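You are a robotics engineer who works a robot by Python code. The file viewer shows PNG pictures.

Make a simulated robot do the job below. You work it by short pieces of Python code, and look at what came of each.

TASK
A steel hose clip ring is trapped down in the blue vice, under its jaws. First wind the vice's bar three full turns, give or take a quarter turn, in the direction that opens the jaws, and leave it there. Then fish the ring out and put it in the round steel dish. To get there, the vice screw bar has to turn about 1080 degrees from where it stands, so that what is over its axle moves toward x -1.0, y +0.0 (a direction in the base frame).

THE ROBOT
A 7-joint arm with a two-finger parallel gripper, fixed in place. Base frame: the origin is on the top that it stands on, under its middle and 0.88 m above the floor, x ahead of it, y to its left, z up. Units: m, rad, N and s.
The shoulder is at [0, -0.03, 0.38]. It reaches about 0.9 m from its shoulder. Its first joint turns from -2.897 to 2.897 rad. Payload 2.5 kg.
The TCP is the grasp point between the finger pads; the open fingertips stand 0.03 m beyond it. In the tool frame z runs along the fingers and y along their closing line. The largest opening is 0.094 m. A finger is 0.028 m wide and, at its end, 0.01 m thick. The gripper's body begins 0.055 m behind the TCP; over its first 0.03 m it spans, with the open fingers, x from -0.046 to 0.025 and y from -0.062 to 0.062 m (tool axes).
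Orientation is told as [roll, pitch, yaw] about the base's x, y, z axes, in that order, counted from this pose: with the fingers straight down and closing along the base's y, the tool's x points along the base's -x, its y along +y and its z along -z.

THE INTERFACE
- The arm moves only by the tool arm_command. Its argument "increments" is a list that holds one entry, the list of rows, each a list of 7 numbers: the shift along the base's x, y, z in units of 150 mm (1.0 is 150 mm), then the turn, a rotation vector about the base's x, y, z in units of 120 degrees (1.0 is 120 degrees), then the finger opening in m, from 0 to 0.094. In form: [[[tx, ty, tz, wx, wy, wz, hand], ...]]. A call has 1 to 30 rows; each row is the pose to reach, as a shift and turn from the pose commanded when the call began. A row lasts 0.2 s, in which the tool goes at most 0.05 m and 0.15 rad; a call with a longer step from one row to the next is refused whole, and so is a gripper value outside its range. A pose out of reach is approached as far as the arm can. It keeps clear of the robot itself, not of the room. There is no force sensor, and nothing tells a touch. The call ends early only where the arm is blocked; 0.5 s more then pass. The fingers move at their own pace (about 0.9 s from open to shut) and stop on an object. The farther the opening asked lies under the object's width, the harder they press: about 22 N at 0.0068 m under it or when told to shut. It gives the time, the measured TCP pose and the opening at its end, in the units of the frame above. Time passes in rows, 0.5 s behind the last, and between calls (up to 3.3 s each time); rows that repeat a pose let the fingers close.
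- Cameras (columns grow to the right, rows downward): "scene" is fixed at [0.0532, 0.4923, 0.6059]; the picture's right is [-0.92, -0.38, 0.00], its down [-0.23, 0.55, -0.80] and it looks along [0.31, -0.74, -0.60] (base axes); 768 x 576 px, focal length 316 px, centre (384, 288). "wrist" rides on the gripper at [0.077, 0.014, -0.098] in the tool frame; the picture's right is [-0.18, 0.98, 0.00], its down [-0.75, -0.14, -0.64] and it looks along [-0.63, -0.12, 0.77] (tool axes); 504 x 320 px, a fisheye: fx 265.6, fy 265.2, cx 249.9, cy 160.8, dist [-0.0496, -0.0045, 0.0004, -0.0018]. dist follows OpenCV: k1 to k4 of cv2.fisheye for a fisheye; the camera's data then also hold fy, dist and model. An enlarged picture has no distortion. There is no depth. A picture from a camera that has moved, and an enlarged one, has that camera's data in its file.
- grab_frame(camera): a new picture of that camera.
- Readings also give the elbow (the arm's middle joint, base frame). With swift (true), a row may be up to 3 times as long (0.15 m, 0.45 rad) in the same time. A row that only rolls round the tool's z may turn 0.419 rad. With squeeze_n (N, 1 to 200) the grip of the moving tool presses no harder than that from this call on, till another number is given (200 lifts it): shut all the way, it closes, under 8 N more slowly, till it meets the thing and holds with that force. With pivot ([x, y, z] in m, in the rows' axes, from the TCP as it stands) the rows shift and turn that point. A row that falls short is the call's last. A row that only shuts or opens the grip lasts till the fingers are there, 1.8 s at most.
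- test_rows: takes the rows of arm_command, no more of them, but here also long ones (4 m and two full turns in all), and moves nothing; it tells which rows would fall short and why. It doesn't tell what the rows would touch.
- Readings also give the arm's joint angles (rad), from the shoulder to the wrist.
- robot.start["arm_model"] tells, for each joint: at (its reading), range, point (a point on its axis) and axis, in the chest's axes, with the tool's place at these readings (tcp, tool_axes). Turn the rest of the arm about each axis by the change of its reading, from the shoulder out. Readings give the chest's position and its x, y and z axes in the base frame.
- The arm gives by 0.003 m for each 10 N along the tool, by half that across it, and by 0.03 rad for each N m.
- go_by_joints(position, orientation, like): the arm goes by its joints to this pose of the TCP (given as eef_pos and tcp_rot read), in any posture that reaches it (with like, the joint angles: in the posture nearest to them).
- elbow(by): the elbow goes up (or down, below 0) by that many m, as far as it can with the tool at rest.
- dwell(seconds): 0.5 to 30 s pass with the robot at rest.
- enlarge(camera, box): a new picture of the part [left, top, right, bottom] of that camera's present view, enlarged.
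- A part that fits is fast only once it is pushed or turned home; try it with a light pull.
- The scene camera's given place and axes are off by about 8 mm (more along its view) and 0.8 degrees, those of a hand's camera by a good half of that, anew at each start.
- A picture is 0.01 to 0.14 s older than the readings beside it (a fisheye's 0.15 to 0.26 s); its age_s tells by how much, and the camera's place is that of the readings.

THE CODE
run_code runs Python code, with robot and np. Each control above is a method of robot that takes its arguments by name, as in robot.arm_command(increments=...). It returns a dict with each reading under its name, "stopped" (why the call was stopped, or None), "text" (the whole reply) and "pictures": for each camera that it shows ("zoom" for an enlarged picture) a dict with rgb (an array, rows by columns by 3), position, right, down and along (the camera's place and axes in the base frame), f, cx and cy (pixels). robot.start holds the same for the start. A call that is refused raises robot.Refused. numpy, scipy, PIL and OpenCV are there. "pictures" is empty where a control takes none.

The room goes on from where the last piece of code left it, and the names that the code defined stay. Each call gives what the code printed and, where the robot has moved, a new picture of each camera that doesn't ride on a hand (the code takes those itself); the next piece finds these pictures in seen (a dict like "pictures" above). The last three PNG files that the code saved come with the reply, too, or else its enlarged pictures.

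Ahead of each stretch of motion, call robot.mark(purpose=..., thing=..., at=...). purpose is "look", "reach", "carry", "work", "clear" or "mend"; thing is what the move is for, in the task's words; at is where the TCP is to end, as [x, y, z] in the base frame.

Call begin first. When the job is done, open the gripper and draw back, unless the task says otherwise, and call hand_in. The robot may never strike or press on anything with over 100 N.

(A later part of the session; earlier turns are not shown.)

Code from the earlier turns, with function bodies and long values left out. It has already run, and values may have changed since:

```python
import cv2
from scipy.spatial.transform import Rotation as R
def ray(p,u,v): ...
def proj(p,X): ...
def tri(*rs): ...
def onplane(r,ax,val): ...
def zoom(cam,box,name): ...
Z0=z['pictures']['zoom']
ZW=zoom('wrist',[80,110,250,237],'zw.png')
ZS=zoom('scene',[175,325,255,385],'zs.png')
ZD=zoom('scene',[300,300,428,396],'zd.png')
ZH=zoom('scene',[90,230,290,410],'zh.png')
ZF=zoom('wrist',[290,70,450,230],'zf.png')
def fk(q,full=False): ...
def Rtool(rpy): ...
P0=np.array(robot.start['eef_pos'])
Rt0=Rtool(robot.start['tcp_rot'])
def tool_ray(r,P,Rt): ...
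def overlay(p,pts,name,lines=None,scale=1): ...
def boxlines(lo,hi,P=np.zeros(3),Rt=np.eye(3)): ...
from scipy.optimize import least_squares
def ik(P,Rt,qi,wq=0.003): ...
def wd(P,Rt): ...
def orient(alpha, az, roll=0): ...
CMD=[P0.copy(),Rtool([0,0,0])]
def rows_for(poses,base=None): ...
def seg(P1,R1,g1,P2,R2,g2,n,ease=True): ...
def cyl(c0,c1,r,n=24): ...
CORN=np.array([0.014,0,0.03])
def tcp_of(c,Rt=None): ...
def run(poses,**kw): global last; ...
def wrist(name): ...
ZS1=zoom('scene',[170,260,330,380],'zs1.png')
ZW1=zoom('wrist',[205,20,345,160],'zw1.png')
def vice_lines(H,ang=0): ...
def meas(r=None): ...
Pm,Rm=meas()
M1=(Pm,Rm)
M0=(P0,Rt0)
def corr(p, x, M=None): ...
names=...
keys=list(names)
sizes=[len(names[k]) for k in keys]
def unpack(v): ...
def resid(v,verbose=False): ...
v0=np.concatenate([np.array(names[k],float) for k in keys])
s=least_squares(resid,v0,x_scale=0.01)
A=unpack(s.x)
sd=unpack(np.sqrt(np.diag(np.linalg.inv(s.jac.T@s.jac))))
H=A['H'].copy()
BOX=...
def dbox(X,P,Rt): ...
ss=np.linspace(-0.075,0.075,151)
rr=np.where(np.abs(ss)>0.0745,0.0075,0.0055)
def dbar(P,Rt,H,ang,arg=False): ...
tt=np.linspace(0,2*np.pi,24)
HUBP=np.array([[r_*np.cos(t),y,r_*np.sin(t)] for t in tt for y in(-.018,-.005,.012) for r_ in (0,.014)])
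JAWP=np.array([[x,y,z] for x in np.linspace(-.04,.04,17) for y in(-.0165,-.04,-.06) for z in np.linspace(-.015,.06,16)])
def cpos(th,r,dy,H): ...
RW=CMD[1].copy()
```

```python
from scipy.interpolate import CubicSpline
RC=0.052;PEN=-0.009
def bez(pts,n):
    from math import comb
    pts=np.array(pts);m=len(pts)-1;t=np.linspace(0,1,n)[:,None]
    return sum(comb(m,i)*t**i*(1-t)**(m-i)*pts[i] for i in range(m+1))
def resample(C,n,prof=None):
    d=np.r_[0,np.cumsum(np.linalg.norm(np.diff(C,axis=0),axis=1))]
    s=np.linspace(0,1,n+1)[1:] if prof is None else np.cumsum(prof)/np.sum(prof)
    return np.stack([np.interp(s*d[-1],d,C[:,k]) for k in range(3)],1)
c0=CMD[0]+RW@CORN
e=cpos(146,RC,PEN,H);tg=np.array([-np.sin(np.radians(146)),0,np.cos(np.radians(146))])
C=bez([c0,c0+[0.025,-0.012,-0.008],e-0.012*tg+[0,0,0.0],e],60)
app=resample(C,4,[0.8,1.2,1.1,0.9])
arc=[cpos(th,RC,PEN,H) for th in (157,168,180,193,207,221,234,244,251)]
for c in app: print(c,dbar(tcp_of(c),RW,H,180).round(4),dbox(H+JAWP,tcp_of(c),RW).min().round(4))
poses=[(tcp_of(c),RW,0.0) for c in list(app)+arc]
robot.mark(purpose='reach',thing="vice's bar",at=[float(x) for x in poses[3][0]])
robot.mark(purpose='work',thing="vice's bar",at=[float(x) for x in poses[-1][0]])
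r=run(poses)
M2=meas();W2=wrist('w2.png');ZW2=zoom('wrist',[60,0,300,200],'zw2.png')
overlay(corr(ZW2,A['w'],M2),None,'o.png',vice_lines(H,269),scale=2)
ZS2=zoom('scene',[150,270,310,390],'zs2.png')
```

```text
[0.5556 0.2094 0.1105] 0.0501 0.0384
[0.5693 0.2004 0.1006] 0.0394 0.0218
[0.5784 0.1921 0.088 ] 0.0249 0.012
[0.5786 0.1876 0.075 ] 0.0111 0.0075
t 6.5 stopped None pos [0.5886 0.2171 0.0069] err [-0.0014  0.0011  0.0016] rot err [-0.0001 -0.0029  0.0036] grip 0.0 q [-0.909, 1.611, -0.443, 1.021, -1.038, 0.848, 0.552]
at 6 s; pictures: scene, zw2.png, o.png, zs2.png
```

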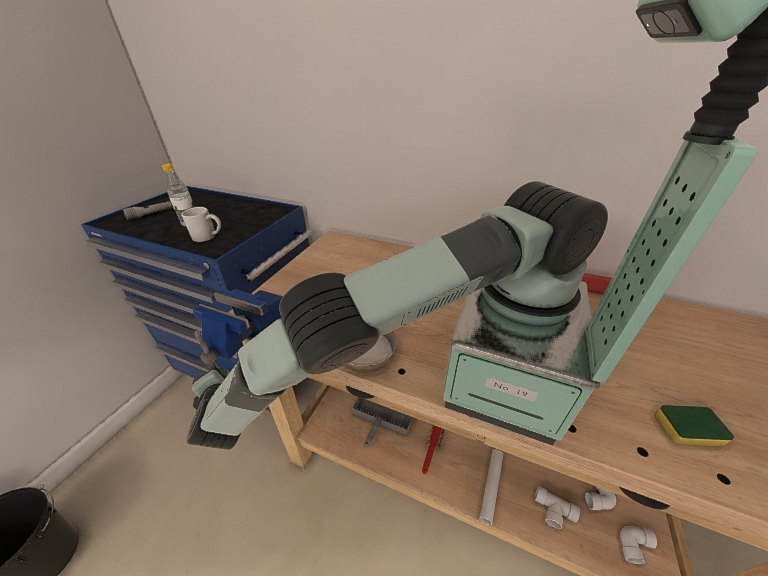

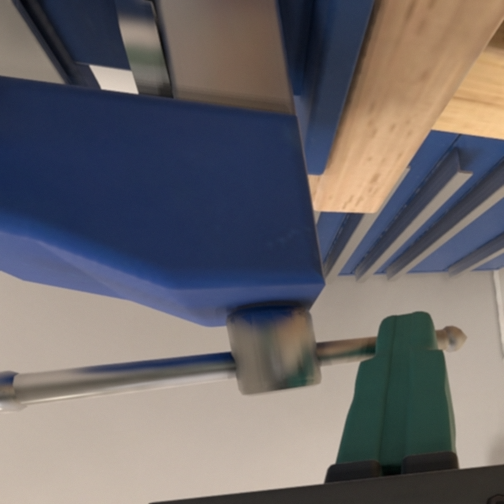

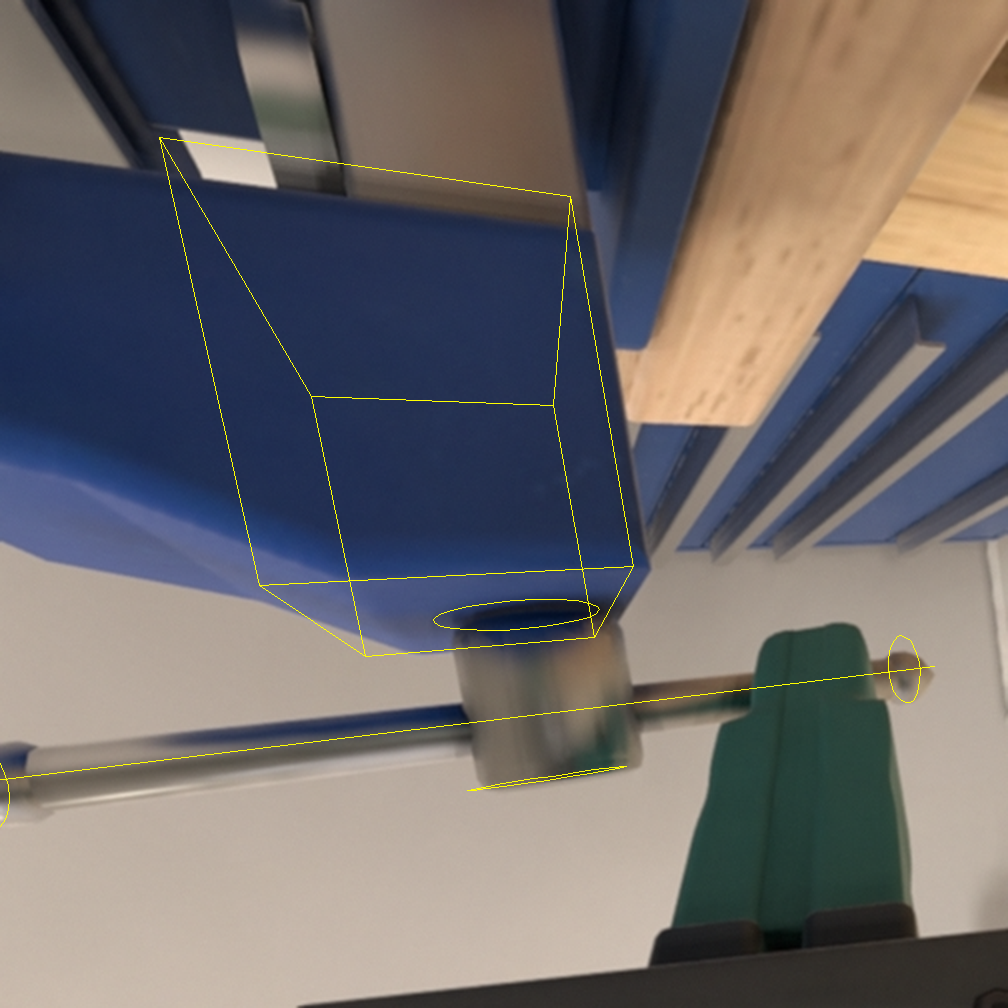

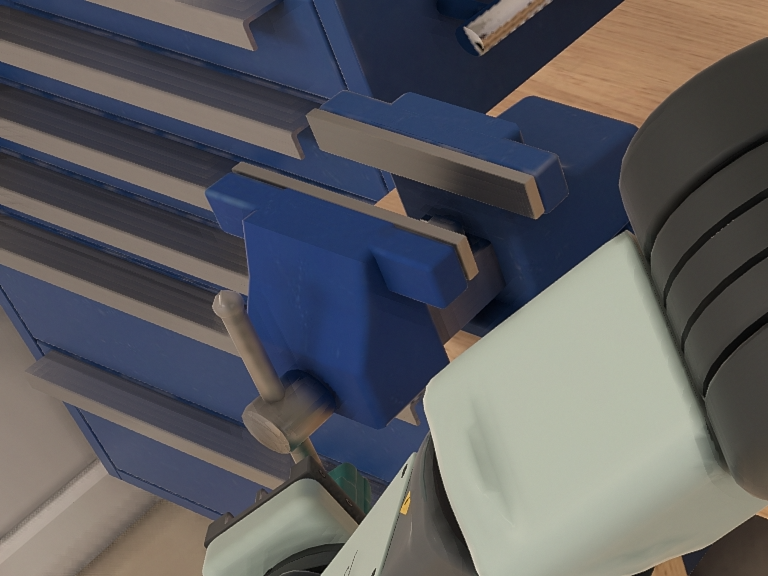

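```python
ZS2b=zoom('scene',[170,260,330,380],'zs2b.png')
ZS2c=zoom('scene',[175,325,255,385],'zs2c.png')
def shift(a,b,box,rad=40):
    l,t,r_,bt=box;ga=cv2.cvtColor(a['rgb'],cv2.COLOR_RGB2GRAY).astype(np.float32);gb=cv2.cvtColor(b['rgb'],cv2.COLOR_RGB2GRAY).astype(np.float32)
    l0,t0=max(l-rad,0),max(t-rad,0)
    m=cv2.matchTemplate(gb[t0:bt+rad,l0:r_+rad],ga[t:bt,l:r_],cv2.TM_CCOEFF_NORMED);j,i=np.unravel_index(m.argmax(),m.shape)
    f=lambda a,b,c:0.5*(a-c)/(a-2*b+c)
    return np.array([l0+i+f(*m[j,i-1:i+2])-l,t0+j+f(*m[j-1:j+2,i])-t]),m.max()
print(shift(ZS1,ZS2b,(125,205,240,262)))
c=corr(ZS2b,A['s']);X=onplane(ray(c,170,225),2,0.125);print(X,proj(c,X+[0,.001,0])-proj(c,X))
c=corr(ZS2,A['s']);K=onplane(ray(c,229,304),1,H[1]+0.0015);print('knob',K,K-H,np.degrees(np.arctan2(K[2]-H[2],K[0]-H[0])))
ZR=zoom('scene',[222,296,262,326],'zr.png')
```

```text
(array([-1.8465,  1.7902]), np.float32(0.90629154))
[0.67   0.1297 0.125 ] [[-1.6458  1.2321]]
knob [0.6207 0.1981 0.1202] [-0.001   0.0015  0.0743] 90.76203131069137
at 6 s; pictures: zs2b.png, zs2c.png, zr.png
```

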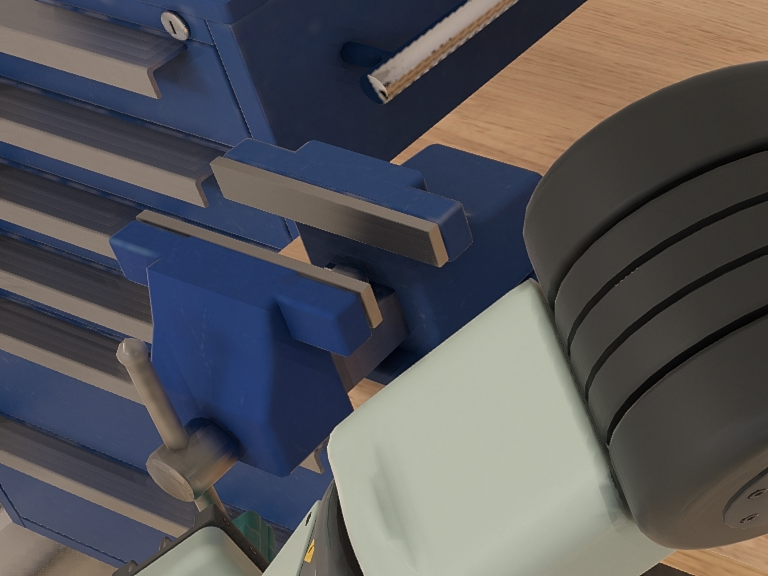

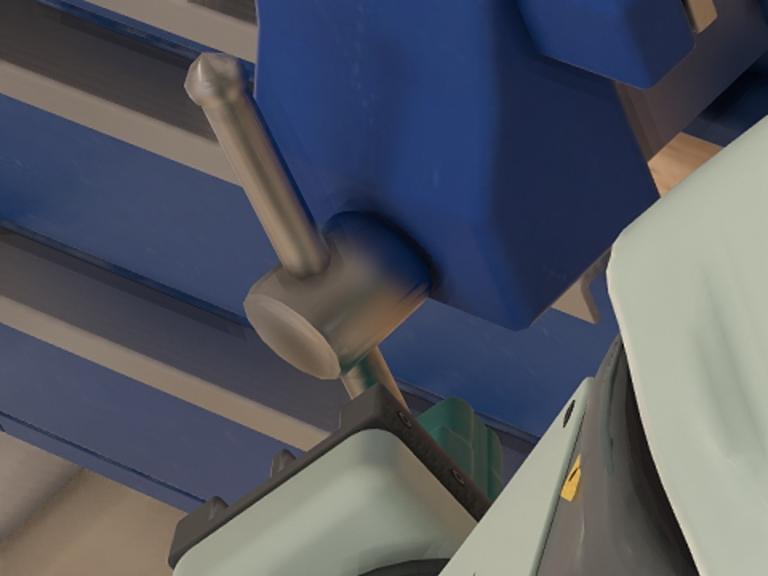

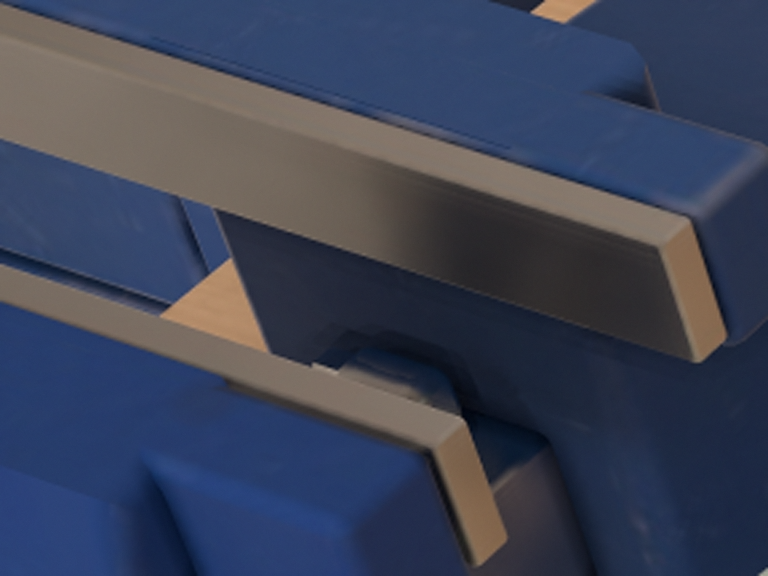

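```python
H0=np.array([0.622,0.1966,0.0445]);PITCH=0.005
def Hat(turned): return H0+[0,PITCH*turned/360,0]
def stroke(turned,end=251):
    h=Hat(turned)
    ret=[h+np.array(x) for x in [(-0.022,0.004,-0.043),(-0.020,0.019,-0.028),(-0.008,0.027,-0.008),(0.010,0.027,0.008),(0.030,0.018,0.019),(0.041,0.002,0.027)]]
    ths=[t for t in (46,64,85,110,136,162,188,213,235) if t<end-10]+[end]
    arc=[cpos(t,RC,PEN,Hat(turned+max(0,t+20-90))) for t in ths]
    return ret+arc
def simlag(C,tau=0.15):
    C=np.array(C);T=np.arange(len(C))*0.2;t=np.arange(0,T[-1]+0.5,0.01);U=np.stack([np.interp(t,T,C[:,k]) for k in range(3)],1);X=[U[0]]
    for u in U[1:]:X.append(X[-1]+(u-X[-1])*0.01/max(tau,0.01))
    return t,np.array(X)
C=[CMD[0]+RW@CORN]+stroke(90)
print(np.linalg.norm(np.diff(C,axis=0),axis=1))
h=Hat(90)
for tau in (0.01,0.15):
    t,X=simlag(C,tau)
    for i in range(0,200,10):
        P=tcp_of(X[i]);print(tau,round(t[i],2),X[i]-h,'bar',dbar(P,RW,h,90).round(4),'hub',dbox(h+HUBP,P,RW).min().round(4),'wd',wd(P+[0,.0125,0],RW).round(3))
```

```text
[0.0157 0.0213 0.0247 0.0241 0.0245 0.021  0.0159 0.0163 0.019  0.0225
 0.0234 0.0234 0.0234 0.0225 0.0198 0.0145]
0.01 0.0 [-0.0173 -0.0102 -0.0478] bar 0.0 hub 0.0232 wd 0.647
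0.01 0.1 [-0.0196 -0.0031 -0.0454] bar 0.0056 hub 0.025 wd 0.649
0.01 0.2 [-0.022  0.004 -0.043] bar 0.0113 hub 0.0245 wd 0.65
0.01 0.3 [-0.021   0.0115 -0.0355] bar 0.0143 hub 0.0175 wd 0.652
0.01 0.4 [-0.02   0.019 -0.028] bar 0.0188 hub 0.0128 wd 0.654
0.01 0.5 [-0.014  0.023 -0.018] bar 0.0192 hub 0.0112 wd 0.657
0.01 0.6 [-0.008  0.027 -0.008] bar 0.0217 hub 0.0151 wd 0.66
0.01 0.7 [0.001 0.027 0.   ] bar 0.0215 hub 0.015 wd 0.663
0.01 0.8 [0.01  0.027 0.008] bar 0.022 hub 0.0151 wd 0.666
0.01 0.9 [0.02   0.0225 0.0135] bar 0.0216 hub 0.0107 wd 0.669
0.01 1.0 [0.03  0.018 0.019] bar 0.0241 hub 0.014 wd 0.671
0.01 1.1 [0.0355 0.01   0.023 ] bar 0.0212 hub 0.016 wd 0.669
0.01 1.2 [0.041 0.002 0.027] bar 0.0169 hub 0.017 wd 0.668
0.01 1.3 [ 0.0386 -0.0035  0.0322] bar 0.011 hub 0.0197 wd 0.661
0.01 1.4 [ 0.0361 -0.009   0.0374] bar 0.0051 hub 0.023 wd 0.654
0.01 1.5 [ 0.0295 -0.009   0.0421] bar 0.0023 hub 0.0258 wd 0.648
0.01 1.6 [ 0.0228 -0.009   0.0467] bar -0.0016 hub 0.0281 wd 0.641
0.01 1.7 [ 0.0137 -0.0089  0.0493] bar -0.0055 hub 0.0257 wd 0.634
0.01 1.8 [ 0.0045 -0.0088  0.0518] bar -0.0055 hub 0.0241 wd 0.626
0.01 1.9 [-0.0066 -0.0086  0.0503] bar -0.0055 hub 0.0204 wd 0.619
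0.15 0.0 [-0.0173 -0.0102 -0.0478] bar 0.0 hub 0.0232 wd 0.647
0.15 0.1 [-0.018  -0.0081 -0.047 ] bar 0.0017 hub 0.0236 wd 0.648
0.15 0.2 [-0.0195 -0.0034 -0.0455] bar 0.0054 hub 0.0249 wd 0.649
0.15 0.3 [-0.0205  0.0025 -0.042 ] bar 0.0092 hub 0.0228 wd 0.65
0.15 0.4 [-0.0204  0.0093 -0.0365] bar 0.0126 hub 0.0181 wd 0.652
0.15 0.5 [-0.0184  0.0153 -0.0292] bar 0.0149 hub 0.0113 wd 0.654
0.15 0.6 [-0.0144  0.0204 -0.0206] bar 0.017 hub 0.0085 wd 0.656
0.15 0.7 [-0.0085  0.0237 -0.0119] bar 0.0184 hub 0.0117 wd 0.659
0.15 0.8 [-0.001   0.0253 -0.0036] bar 0.0198 hub 0.0134 wd 0.662
0.15 0.9 [0.0075 0.0248 0.0039] bar 0.0194 hub 0.0129 wd 0.665
0.15 1.0 [0.0167 0.0223 0.0103] bar 0.0197 hub 0.0103 wd 0.667
0.15 1.1 [0.025  0.0177 0.0159] bar 0.0209 hub 0.0095 wd 0.669
0.15 1.2 [0.0319 0.0115 0.0206] bar 0.0201 hub 0.0128 wd 0.668
0.15 1.3 [0.0357 0.0051 0.0254] bar 0.0174 hub 0.0157 wd 0.666
0.15 1.4 [ 0.0364 -0.0009  0.0304] bar 0.0121 hub 0.0176 wd 0.661
0.15 1.5 [ 0.0342 -0.0049  0.0353] bar 0.0076 hub 0.0211 wd 0.656
0.15 1.6 [ 0.0298 -0.007   0.0401] bar 0.0044 hub 0.0244 wd 0.65
0.15 1.7 [ 0.0236 -0.0079  0.0442] bar -0.0003 hub 0.0262 wd 0.643
0.15 1.8 [ 0.0159 -0.0084  0.0475] bar -0.0052 hub 0.0253 wd 0.636
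0.15 1.9 [ 0.0068 -0.0085  0.0492] bar -0.0055 hub 0.0225 wd 0.629
at 6 s; pictures: none, as the robot has not moved
```

```python
poses=[(tcp_of(c),RW,0.0) for c in stroke(90)]
robot.mark(purpose='work',thing="vice's bar",at=[float(x) for x in poses[-1][0]])
r=run(poses)
def check(turned,tag):
    M=meas();ZWk=zoom('wrist',[60,0,300,200],'zw_%s.png'%tag)
    overlay(corr(ZWk,A['w'],M),None,'o.png',vice_lines(Hat(turned),90+ (turned-90)),scale=2)
    Zk=zoom('scene',[170,260,330,380],'zs_%s.png'%tag)
    sh,cc=shift(ZS2b,Zk,(112,205,240,275),45)
    g=np.array([-1.6458,1.2321]);print('jaw shift since the first quarter (mm)',sh@g/(g@g),sh,cc)
    return M,ZWk,Zk
M3,ZW3,ZS3=check(270,'3')
```

```text
t 10.1 stopped None pos [0.5913 0.2191 0.0046] err [ 0.001  -0.0006  0.0007] rot err [-0.0014 -0.0032  0.0009] grip 0.0 q [-0.908, 1.623, -0.447, 0.998, -1.021, 0.855, 0.534]
jaw shift since the first quarter (mm) 3.0817557127415984 [-4.9504  3.9594] 0.9010121
at 10 s; pictures: scene, zw_3.png, o.png, zs_3.png
```

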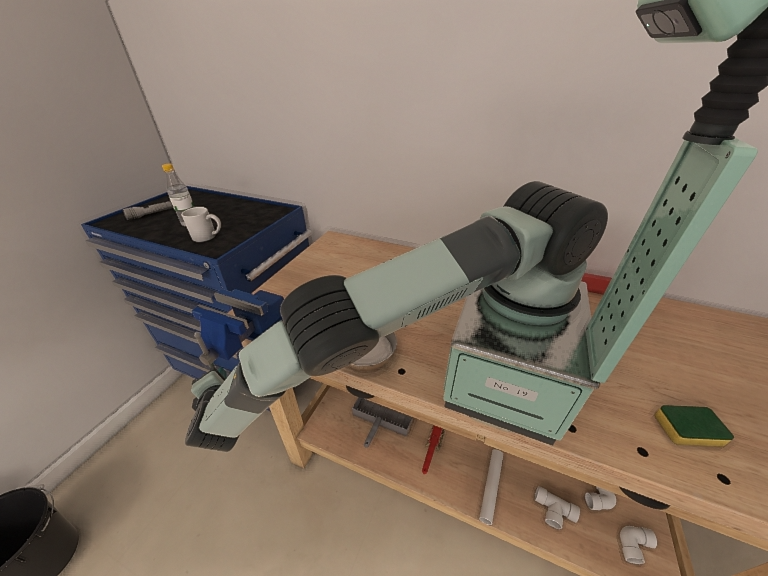

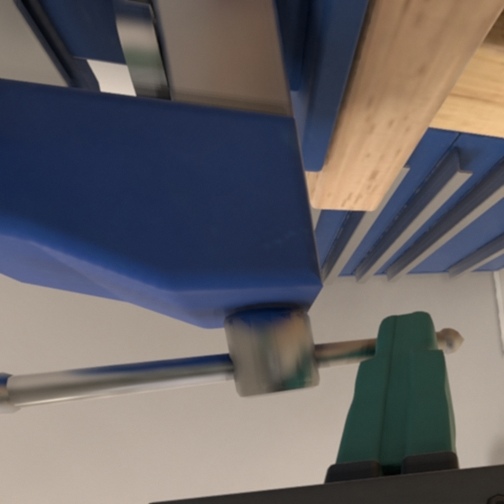

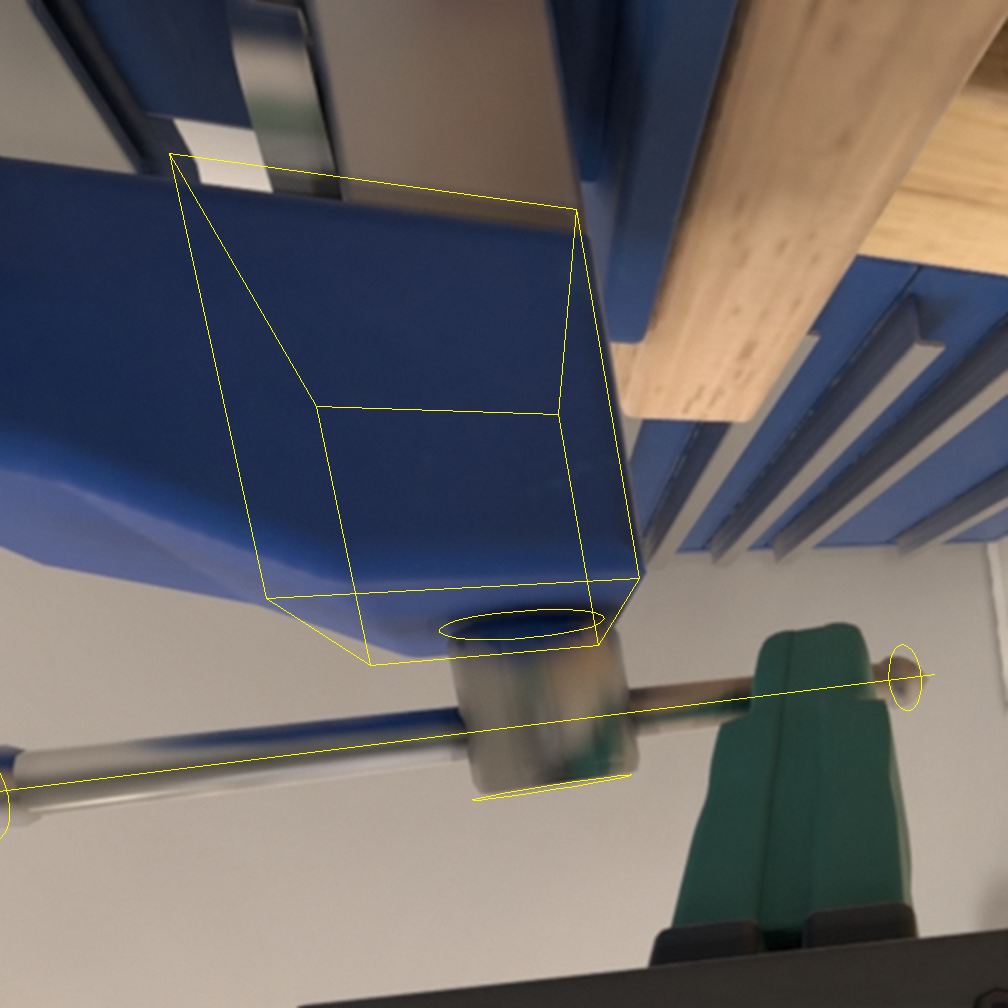

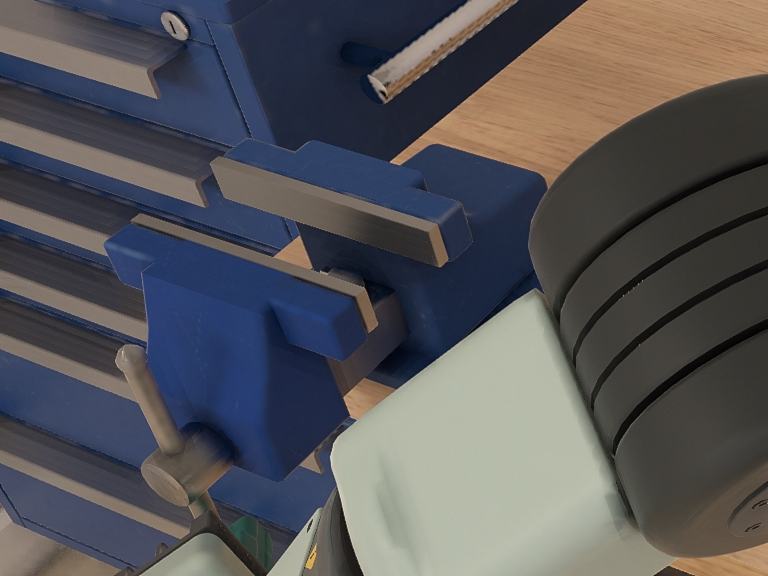

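```python
PITCH=0.006;H0=np.array([0.6215,0.1962,0.044])
def stroke(turned,ths=(46,66,90,118,146,174,202,229,251)):
    h=Hat(turned)
    ret=[h+np.array(x) for x in [(-0.022,0.004,-0.043),(-0.020,0.019,-0.028),(-0.008,0.027,-0.008),(0.010,0.027,0.008),(0.030,0.018,0.019),(0.041,0.002,0.027)]]
    return ret+[cpos(t,RC,PEN,Hat(turned+max(0,t+20-90))) for t in ths]
poses=[(tcp_of(c),RW,0.0) for c in stroke(270)+stroke(450)]
robot.mark(purpose='work',thing="vice's bar",at=[float(x) for x in poses[-1][0]])
r=run(poses)
M4,ZW4,ZS4=check(630,'4')
```

```text
t 16.5 stopped None pos [0.5882 0.229  0.0032] err [-0.0016  0.0029 -0.0002] rot err [-0.0041 -0.0038  0.0005] grip 0.0 q [-0.904, 1.634, -0.426, 0.958, -1.019, 0.887, 0.515]
jaw shift since the first quarter (mm) 9.064391389869764 [-14.9933  11.0679] 0.7794216
at 16 s; pictures: scene, zw_4.png, o.png, zs_4.png
```

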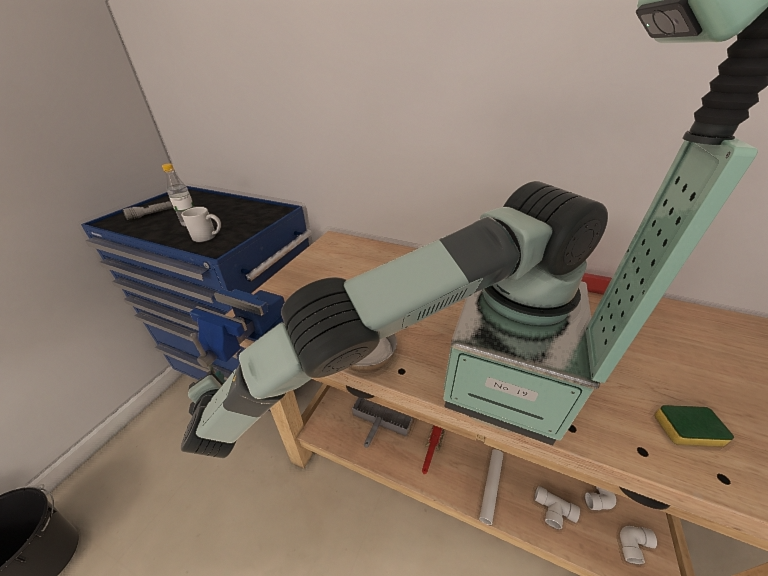

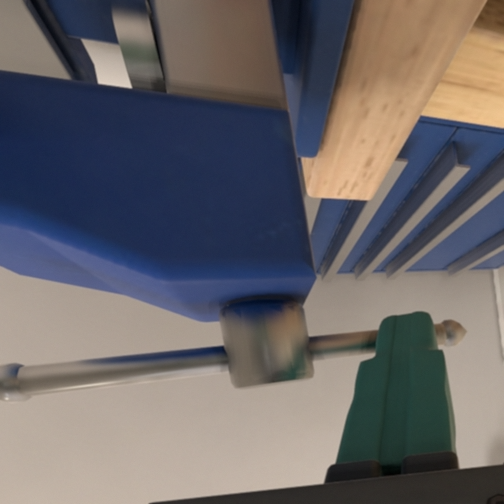

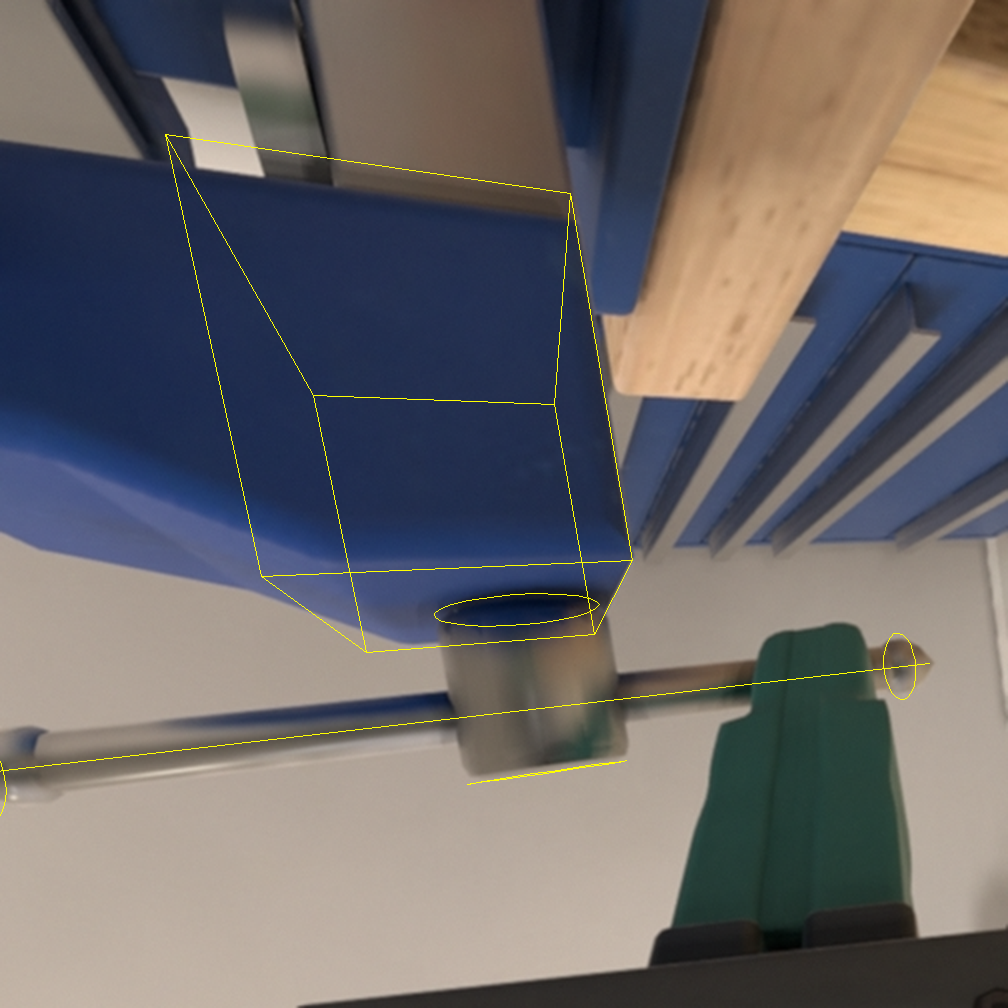

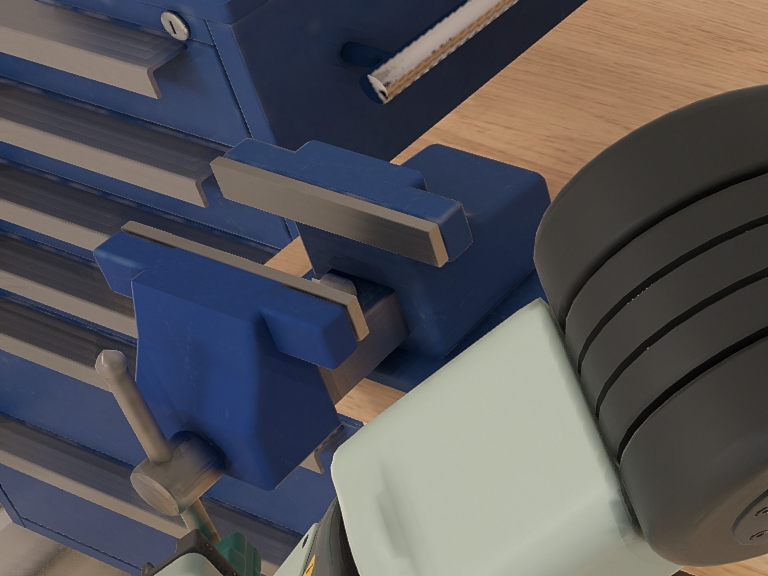

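```python
poses=[(tcp_of(c),RW,0.0) for c in stroke(630)+stroke(810)]
robot.mark(purpose='work',thing="vice's bar",at=[float(x) for x in poses[-1][0]])
r=run(poses)
M5,ZW5,ZS5=check(990,'5')
```

```text
t 22.9 stopped None pos [0.5911 0.2323 0.0056] err [0.0013 0.0002 0.0022] rot err [-0.0041 -0.0038  0.0005] grip 0.0 q [-0.899, 1.635, -0.419, 0.937, -1.016, 0.899, 0.497]
jaw shift since the first quarter (mm) 9.96039339427608 [-6.8889 24.9673] 0.6759811
at 23 s; pictures: scene, zw_5.png, o.png, zs_5.png
```

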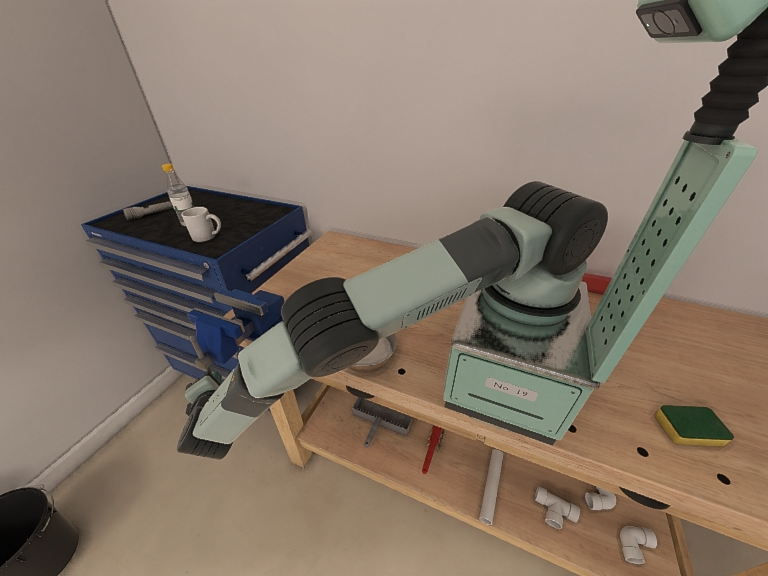

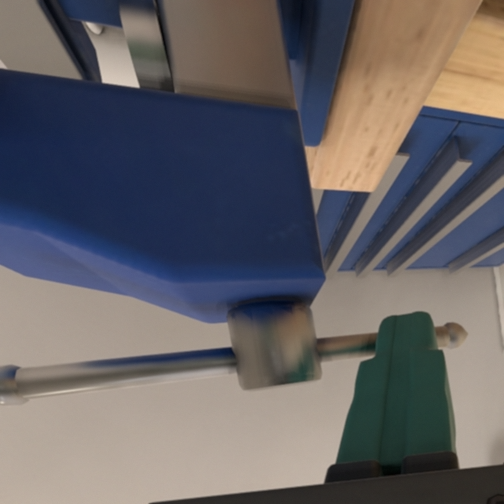

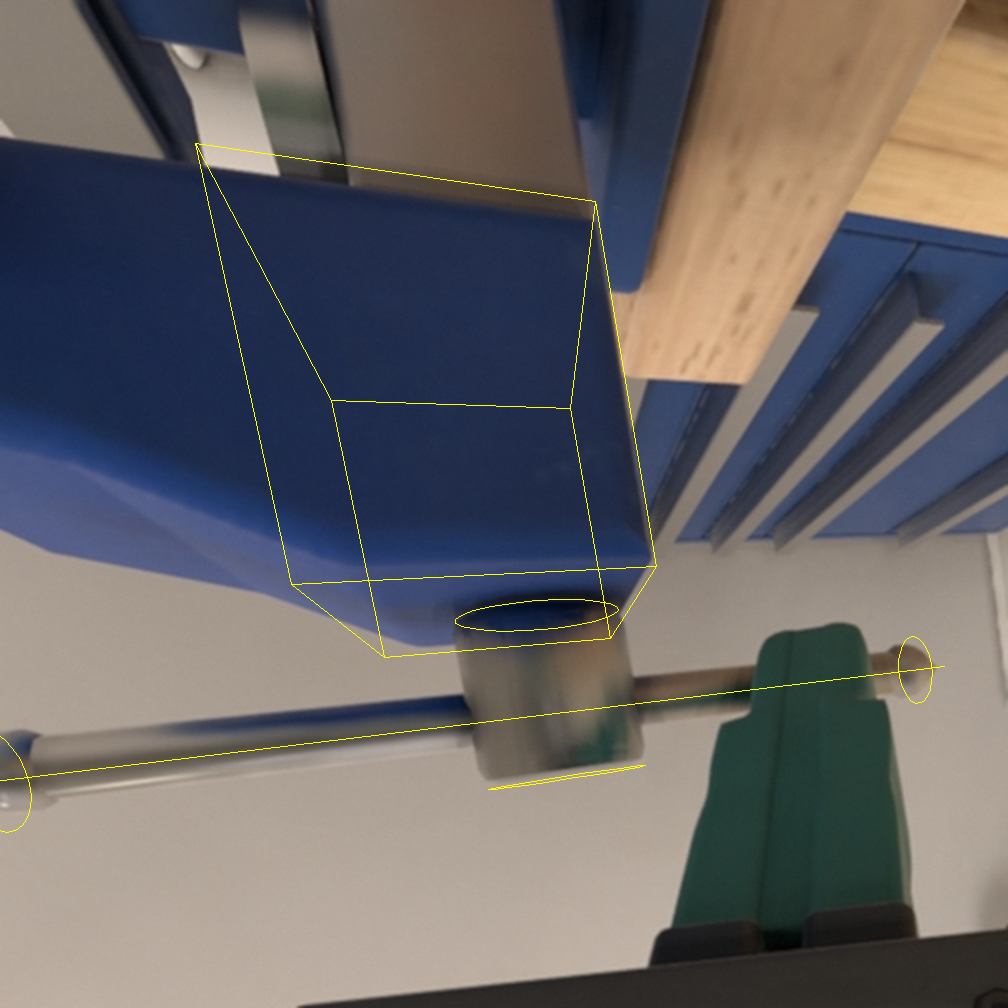

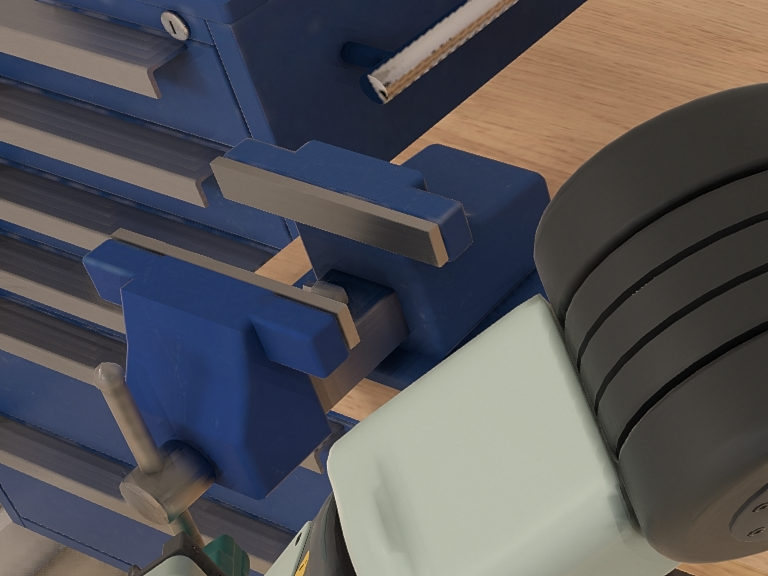

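```python
print(shift(ZS4,ZS5,(270,300,372,372),20))
ZJ=zoom('scene',[184,282,280,354],'zj.png')
ZR=zoom('scene',[222,308,262,338],'zr.png')
ZWr=zoom('wrist',[60,0,170,80],'zwr.png')
c=corr(ZS5,A['s'])
for name,a,b in [('fixed',(211,161),(430,233)),('moving',(121,229),(348,305))]:
    for zz in (0.115,0.12,0.125,0.13):
        pa,pb=onplane(ray(c,*a),2,zz),onplane(ray(c,*b),2,zz);print(name,zz,pa,pb,(pa+pb)/2)
```

```text
(array([-9.1605,  8.7718]), np.float32(0.9721693))
fixed 0.115 [0.7048 0.0749 0.115 ] [0.5576 0.0783 0.115 ] [0.6312 0.0766 0.115 ]
fixed 0.12 [0.6982 0.0792 0.12  ] [0.5525 0.0826 0.12  ] [0.6253 0.0809 0.12  ]
fixed 0.125 [0.6915 0.0835 0.125 ] [0.5473 0.0868 0.125 ] [0.6194 0.0851 0.125 ]
fixed 0.13 [0.6848 0.0877 0.13  ] [0.5422 0.091  0.13  ] [0.6135 0.0894 0.13  ]
moving 0.115 [0.7032 0.1336 0.115 ] [0.5583 0.1342 0.115 ] [0.6308 0.1339 0.115 ]
moving 0.12 [0.6966 0.1373 0.12  ] [0.5531 0.1378 0.12  ] [0.6249 0.1376 0.12  ]
moving 0.125 [0.6899 0.141  0.125 ] [0.548  0.1415 0.125 ] [0.619  0.1412 0.125 ]
moving 0.13 [0.6833 0.1446 0.13  ] [0.5428 0.1451 0.13  ] [0.6131 0.1449 0.13  ]
at 23 s; pictures: zj.png, zr.png, zwr.png
```

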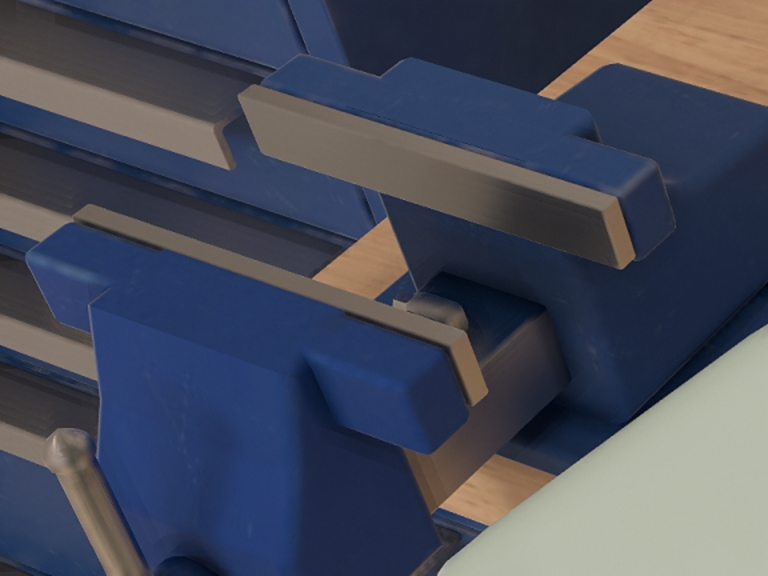

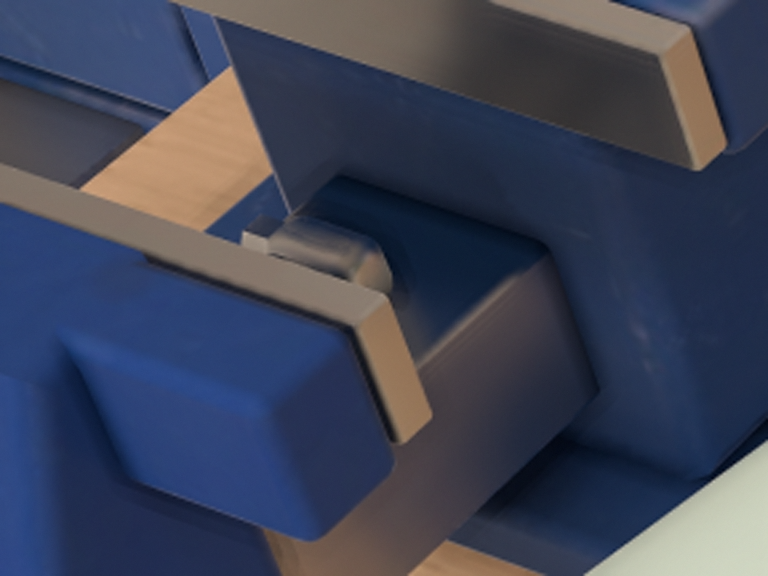

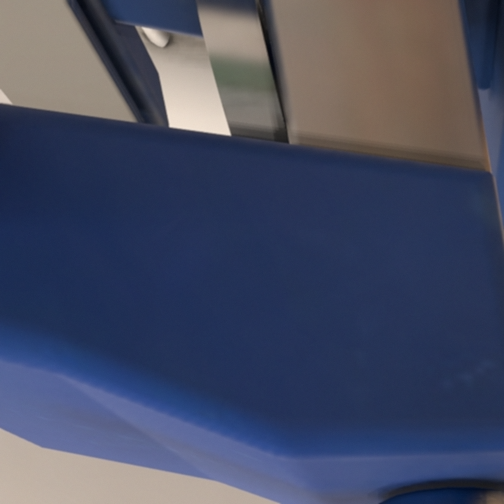

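```python
poses=[(tcp_of(c),RW,0.0) for c in stroke(990,ths=(46,66,90,118,143,161))]
robot.mark(purpose='work',thing="vice's bar",at=[float(x) for x in poses[-1][0]])
r=run(poses)
M6=meas();ZW6=zoom('wrist',[130,0,370,200],'zw6.png')
overlay(corr(ZW6,A['w'],M6),None,'o.png',vice_lines(Hat(1080),180),scale=2)
ZS6=zoom('scene',[170,260,330,380],'zs6.png')
# plan the way over the ring
RV=Rtool([0,0,np.pi/2])
def grid(lo,hi,st=0.005):
    return np.array(np.meshgrid(*[np.linspace(a,b,max(2,int((b-a)/st)+1)) for a,b in zip(lo,hi)])).reshape(3,-1).T
VP=np.vstack([grid([.547,.141,.10],[.695,.165,.124]),grid([.547,.06,.10],[.695,.084,.124]),grid([.58,.145,.03],[.662,.18,.122]),grid([.58,.18,.03],[.662,.198,.08]),grid([.58,.0,.0],[.662,.08,.124]),grid([.54,.207,.037],[.705,.222,.051]),grid([.607,.195,.03],[.636,.227,.058])])
def hand_boxes(g):
    B=[]
    for s_ in(1,-1):
        for (xl,xh,yi,yo,zl,zh) in [(-.014,.014,0,.0098,0,.03),(-.014,.014,0,.0145,-.045,0),(-.016,.016,0,.02,-.056,-.045)]:
            a,b=sorted([s_*(g/2+yi),s_*(g/2+yo)]);B.append(([xl,a,zl],[xh,b,zh]))
    return B+BOX[3:]
def clear(P,Rt,g,X=None):
    Y=((VP if X is None else X)-P)@Rt
    return np.array([np.linalg.norm(np.maximum(np.maximum(np.array(lo)-Y,Y-np.array(hi)),0),axis=1).min() for lo,hi in hand_boxes(g)])
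TIP=np.array([0,0,.03]);t0=CMD[0]+RW@TIP
tH=np.array([0.622,0.117,0.147])
C=bez([t0,t0+[-0.006,0.004,0.07],[0.585,0.17,0.175],tH+[0,0.01,0.012],tH],100)
n=12;prof=0.55+np.sin(np.pi*(np.arange(n)+.5)/n);Cs=resample(C,n,prof);sr=np.cumsum(prof)/prof.sum()
rv=R.from_matrix(RV@RW.T).as_rotvec();print(np.linalg.norm(rv),np.linalg.norm(rv)*prof.max()/prof.sum())
over=[];q=np.array(last['joint angles'])
for i in range(n):
    Rt=R.from_rotvec(rv*sr[i]).as_matrix()@RW;g=0.0 if i<4 else 0.066
    over.append((Cs[i]-Rt@TIP,Rt,g));q,e=ik(over[-1][0],Rt,q);cl=clear(*over[-1]);print(Cs[i],cl[:6].min().round(3),cl[6:].round(3),wd(over[-1][0],Rt).round(3),q.round(2))
print(robot.test_rows(increments=[rows_for(over)])['text'])
```

```text
t 25.6 stopped None pos [0.557  0.2329 0.0695] err [-0.0006 -0.0007  0.    ] rot err [-0.0001 -0.0029  0.0036] grip 0.0 q [-1.005, 1.421, -0.44, 1.269, -1.068, 0.841, 0.597]
1.1898725612571746 0.1286084197825924
[0.5785 0.217  0.0654] 0.004 [0.062 0.092 0.091] 0.593 [-0.99  1.36 -0.42  1.31 -1.07  0.8   0.55]
[0.5779 0.2163 0.0769] 0.009 [0.07  0.098 0.09 ] 0.583 [-0.96  1.29 -0.39  1.37 -1.07  0.74  0.5 ]
[0.5779 0.2138 0.091 ] 0.015 [0.078 0.099 0.093] 0.572 [-0.91  1.2  -0.35  1.42 -1.06  0.68  0.4 ]
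[0.5787 0.2087 0.1068] 0.015 [0.078 0.103 0.097] 0.563 [-0.83  1.11 -0.28  1.47 -1.03  0.64  0.27]
[0.5812 0.2003 0.1227] 0.024 [0.08  0.108 0.104] 0.558 [-0.72  1.02 -0.18  1.49 -0.98  0.61  0.09]
[0.5855 0.1887 0.1371] 0.013 [0.085 0.115 0.114] 0.559 [-0.57  0.96 -0.05  1.49 -0.89  0.62 -0.14]
[0.5918 0.1745 0.1482] 0.01 [0.092 0.122 0.124] 0.567 [-0.41  0.93  0.1   1.45 -0.79  0.67 -0.38]
[0.5994 0.1595 0.1549] 0.018 [0.099 0.129 0.134] 0.58 [-0.27  0.94  0.23  1.38 -0.69  0.74 -0.6 ]
[0.6074 0.1451 0.1571] 0.023 [0.104 0.134 0.139] 0.597 [-0.16  0.98  0.33  1.29 -0.61  0.84 -0.78]
[0.6146 0.1328 0.1558] 0.026 [0.107 0.137 0.139] 0.614 [-0.09  1.04  0.4   1.19 -0.55  0.93 -0.92]
[0.6198 0.1233 0.152 ] 0.026 [0.109 0.139 0.137] 0.629 [-0.04  1.09  0.45  1.09 -0.51  1.02 -1.03]
[0.622 0.117 0.147] 0.025 [0.108 0.138 0.133] 0.639 [-0.02  1.14  0.47  1.02 -0.48  1.09 -1.1 ]
every row is in reach
at 26 s; pictures: scene, zw6.png, o.png, zs6.png
```

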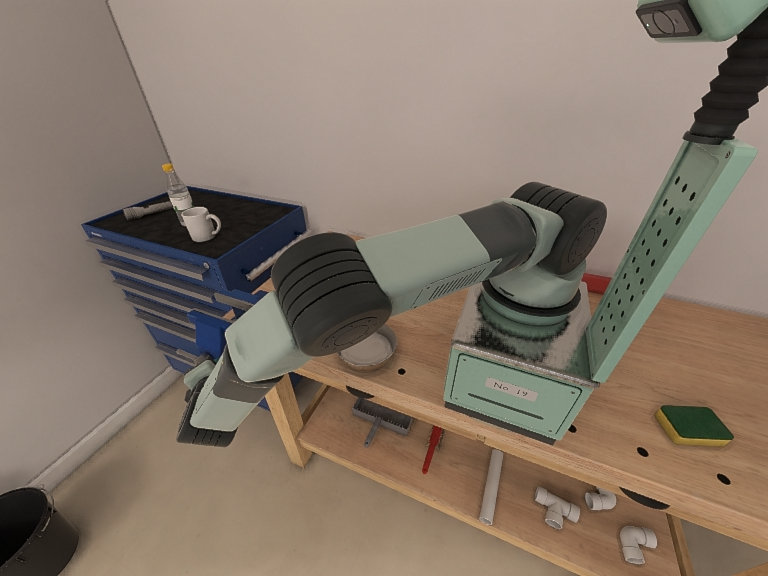

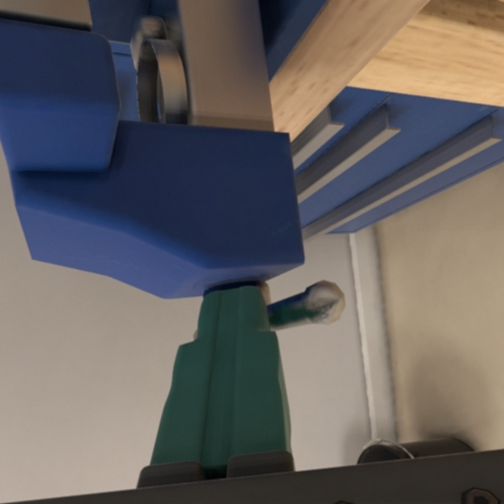

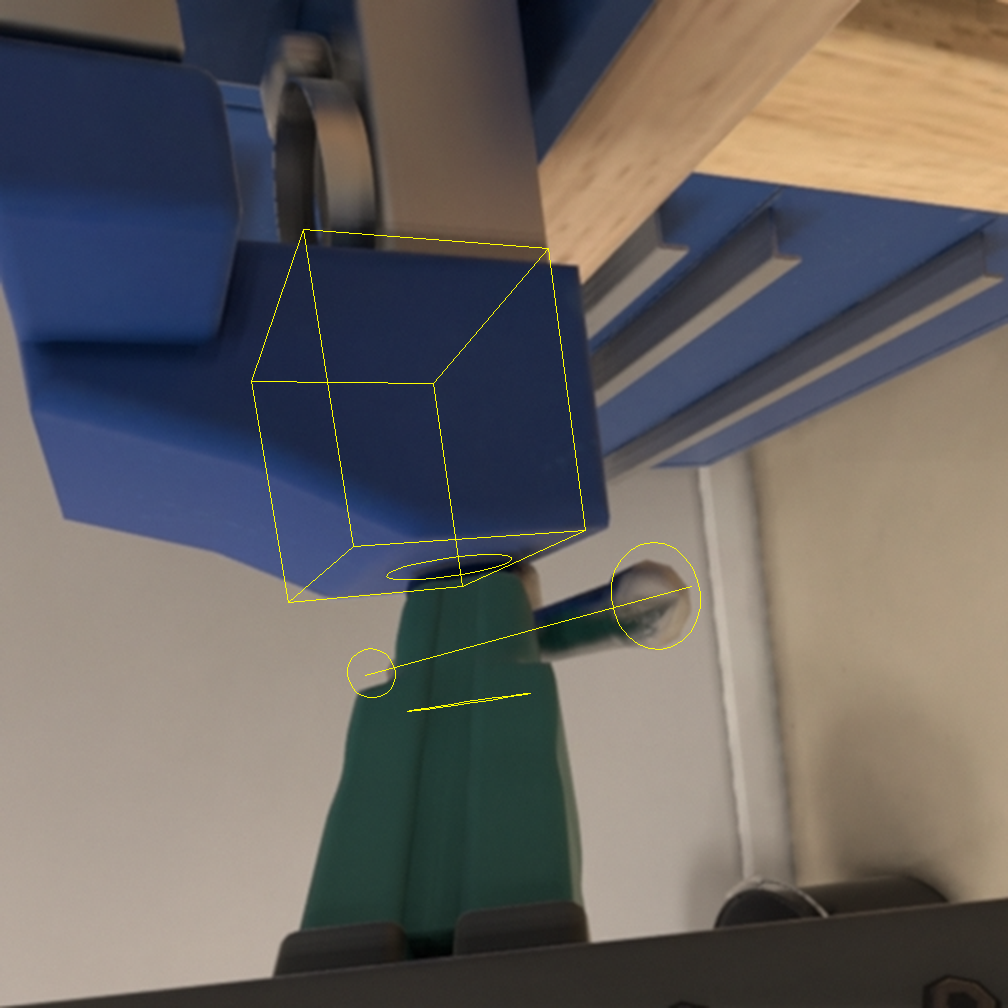

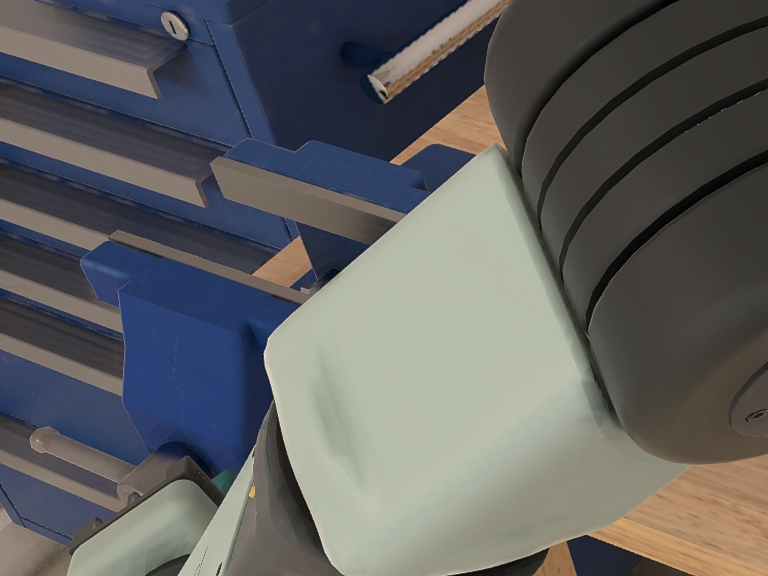

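```python
tH=np.array([0.622,0.119,0.147])
C=bez([t0,t0+[-0.006,0.006,0.075],[0.585,0.175,0.185],tH+[0,0.01,0.014],tH],100);Cs=resample(C,n,prof)
over=[]
for i in range(n):
    Rt=R.from_rotvec(rv*sr[i]).as_matrix()@RW;g=0.0 if i<5 else 0.066
    over.append((Cs[i]-Rt@TIP,Rt,g))
print([round(float(clear(*o).min()),3) for o in over])
robot.mark(purpose='reach',thing="hose clip ring",at=[0.622,0.119,0.096])
r=run(over)
M7=meas();W7=wrist('w7.png');ZW7=zoom('wrist',[160,0,320,160],'zw7.png');ZS7=zoom('scene',[170,250,330,370],'zs7.png')
```

```text
[0.005, 0.01, 0.017, 0.018, 0.013, 0.017, 0.015, 0.023, 0.027, 0.028, 0.026, 0.024]
t 28.5 stopped None pos [0.6229 0.1175 0.1798] err [ 0.0009 -0.0015  0.0028] rot err [-0.002  -0.001   0.0012] grip 0.0663 q [-0.03, 1.126, 0.454, 1.023, -0.466, 1.082, -1.105]
at 28 s; pictures: scene, w7.png, zw7.png, zs7.png
```

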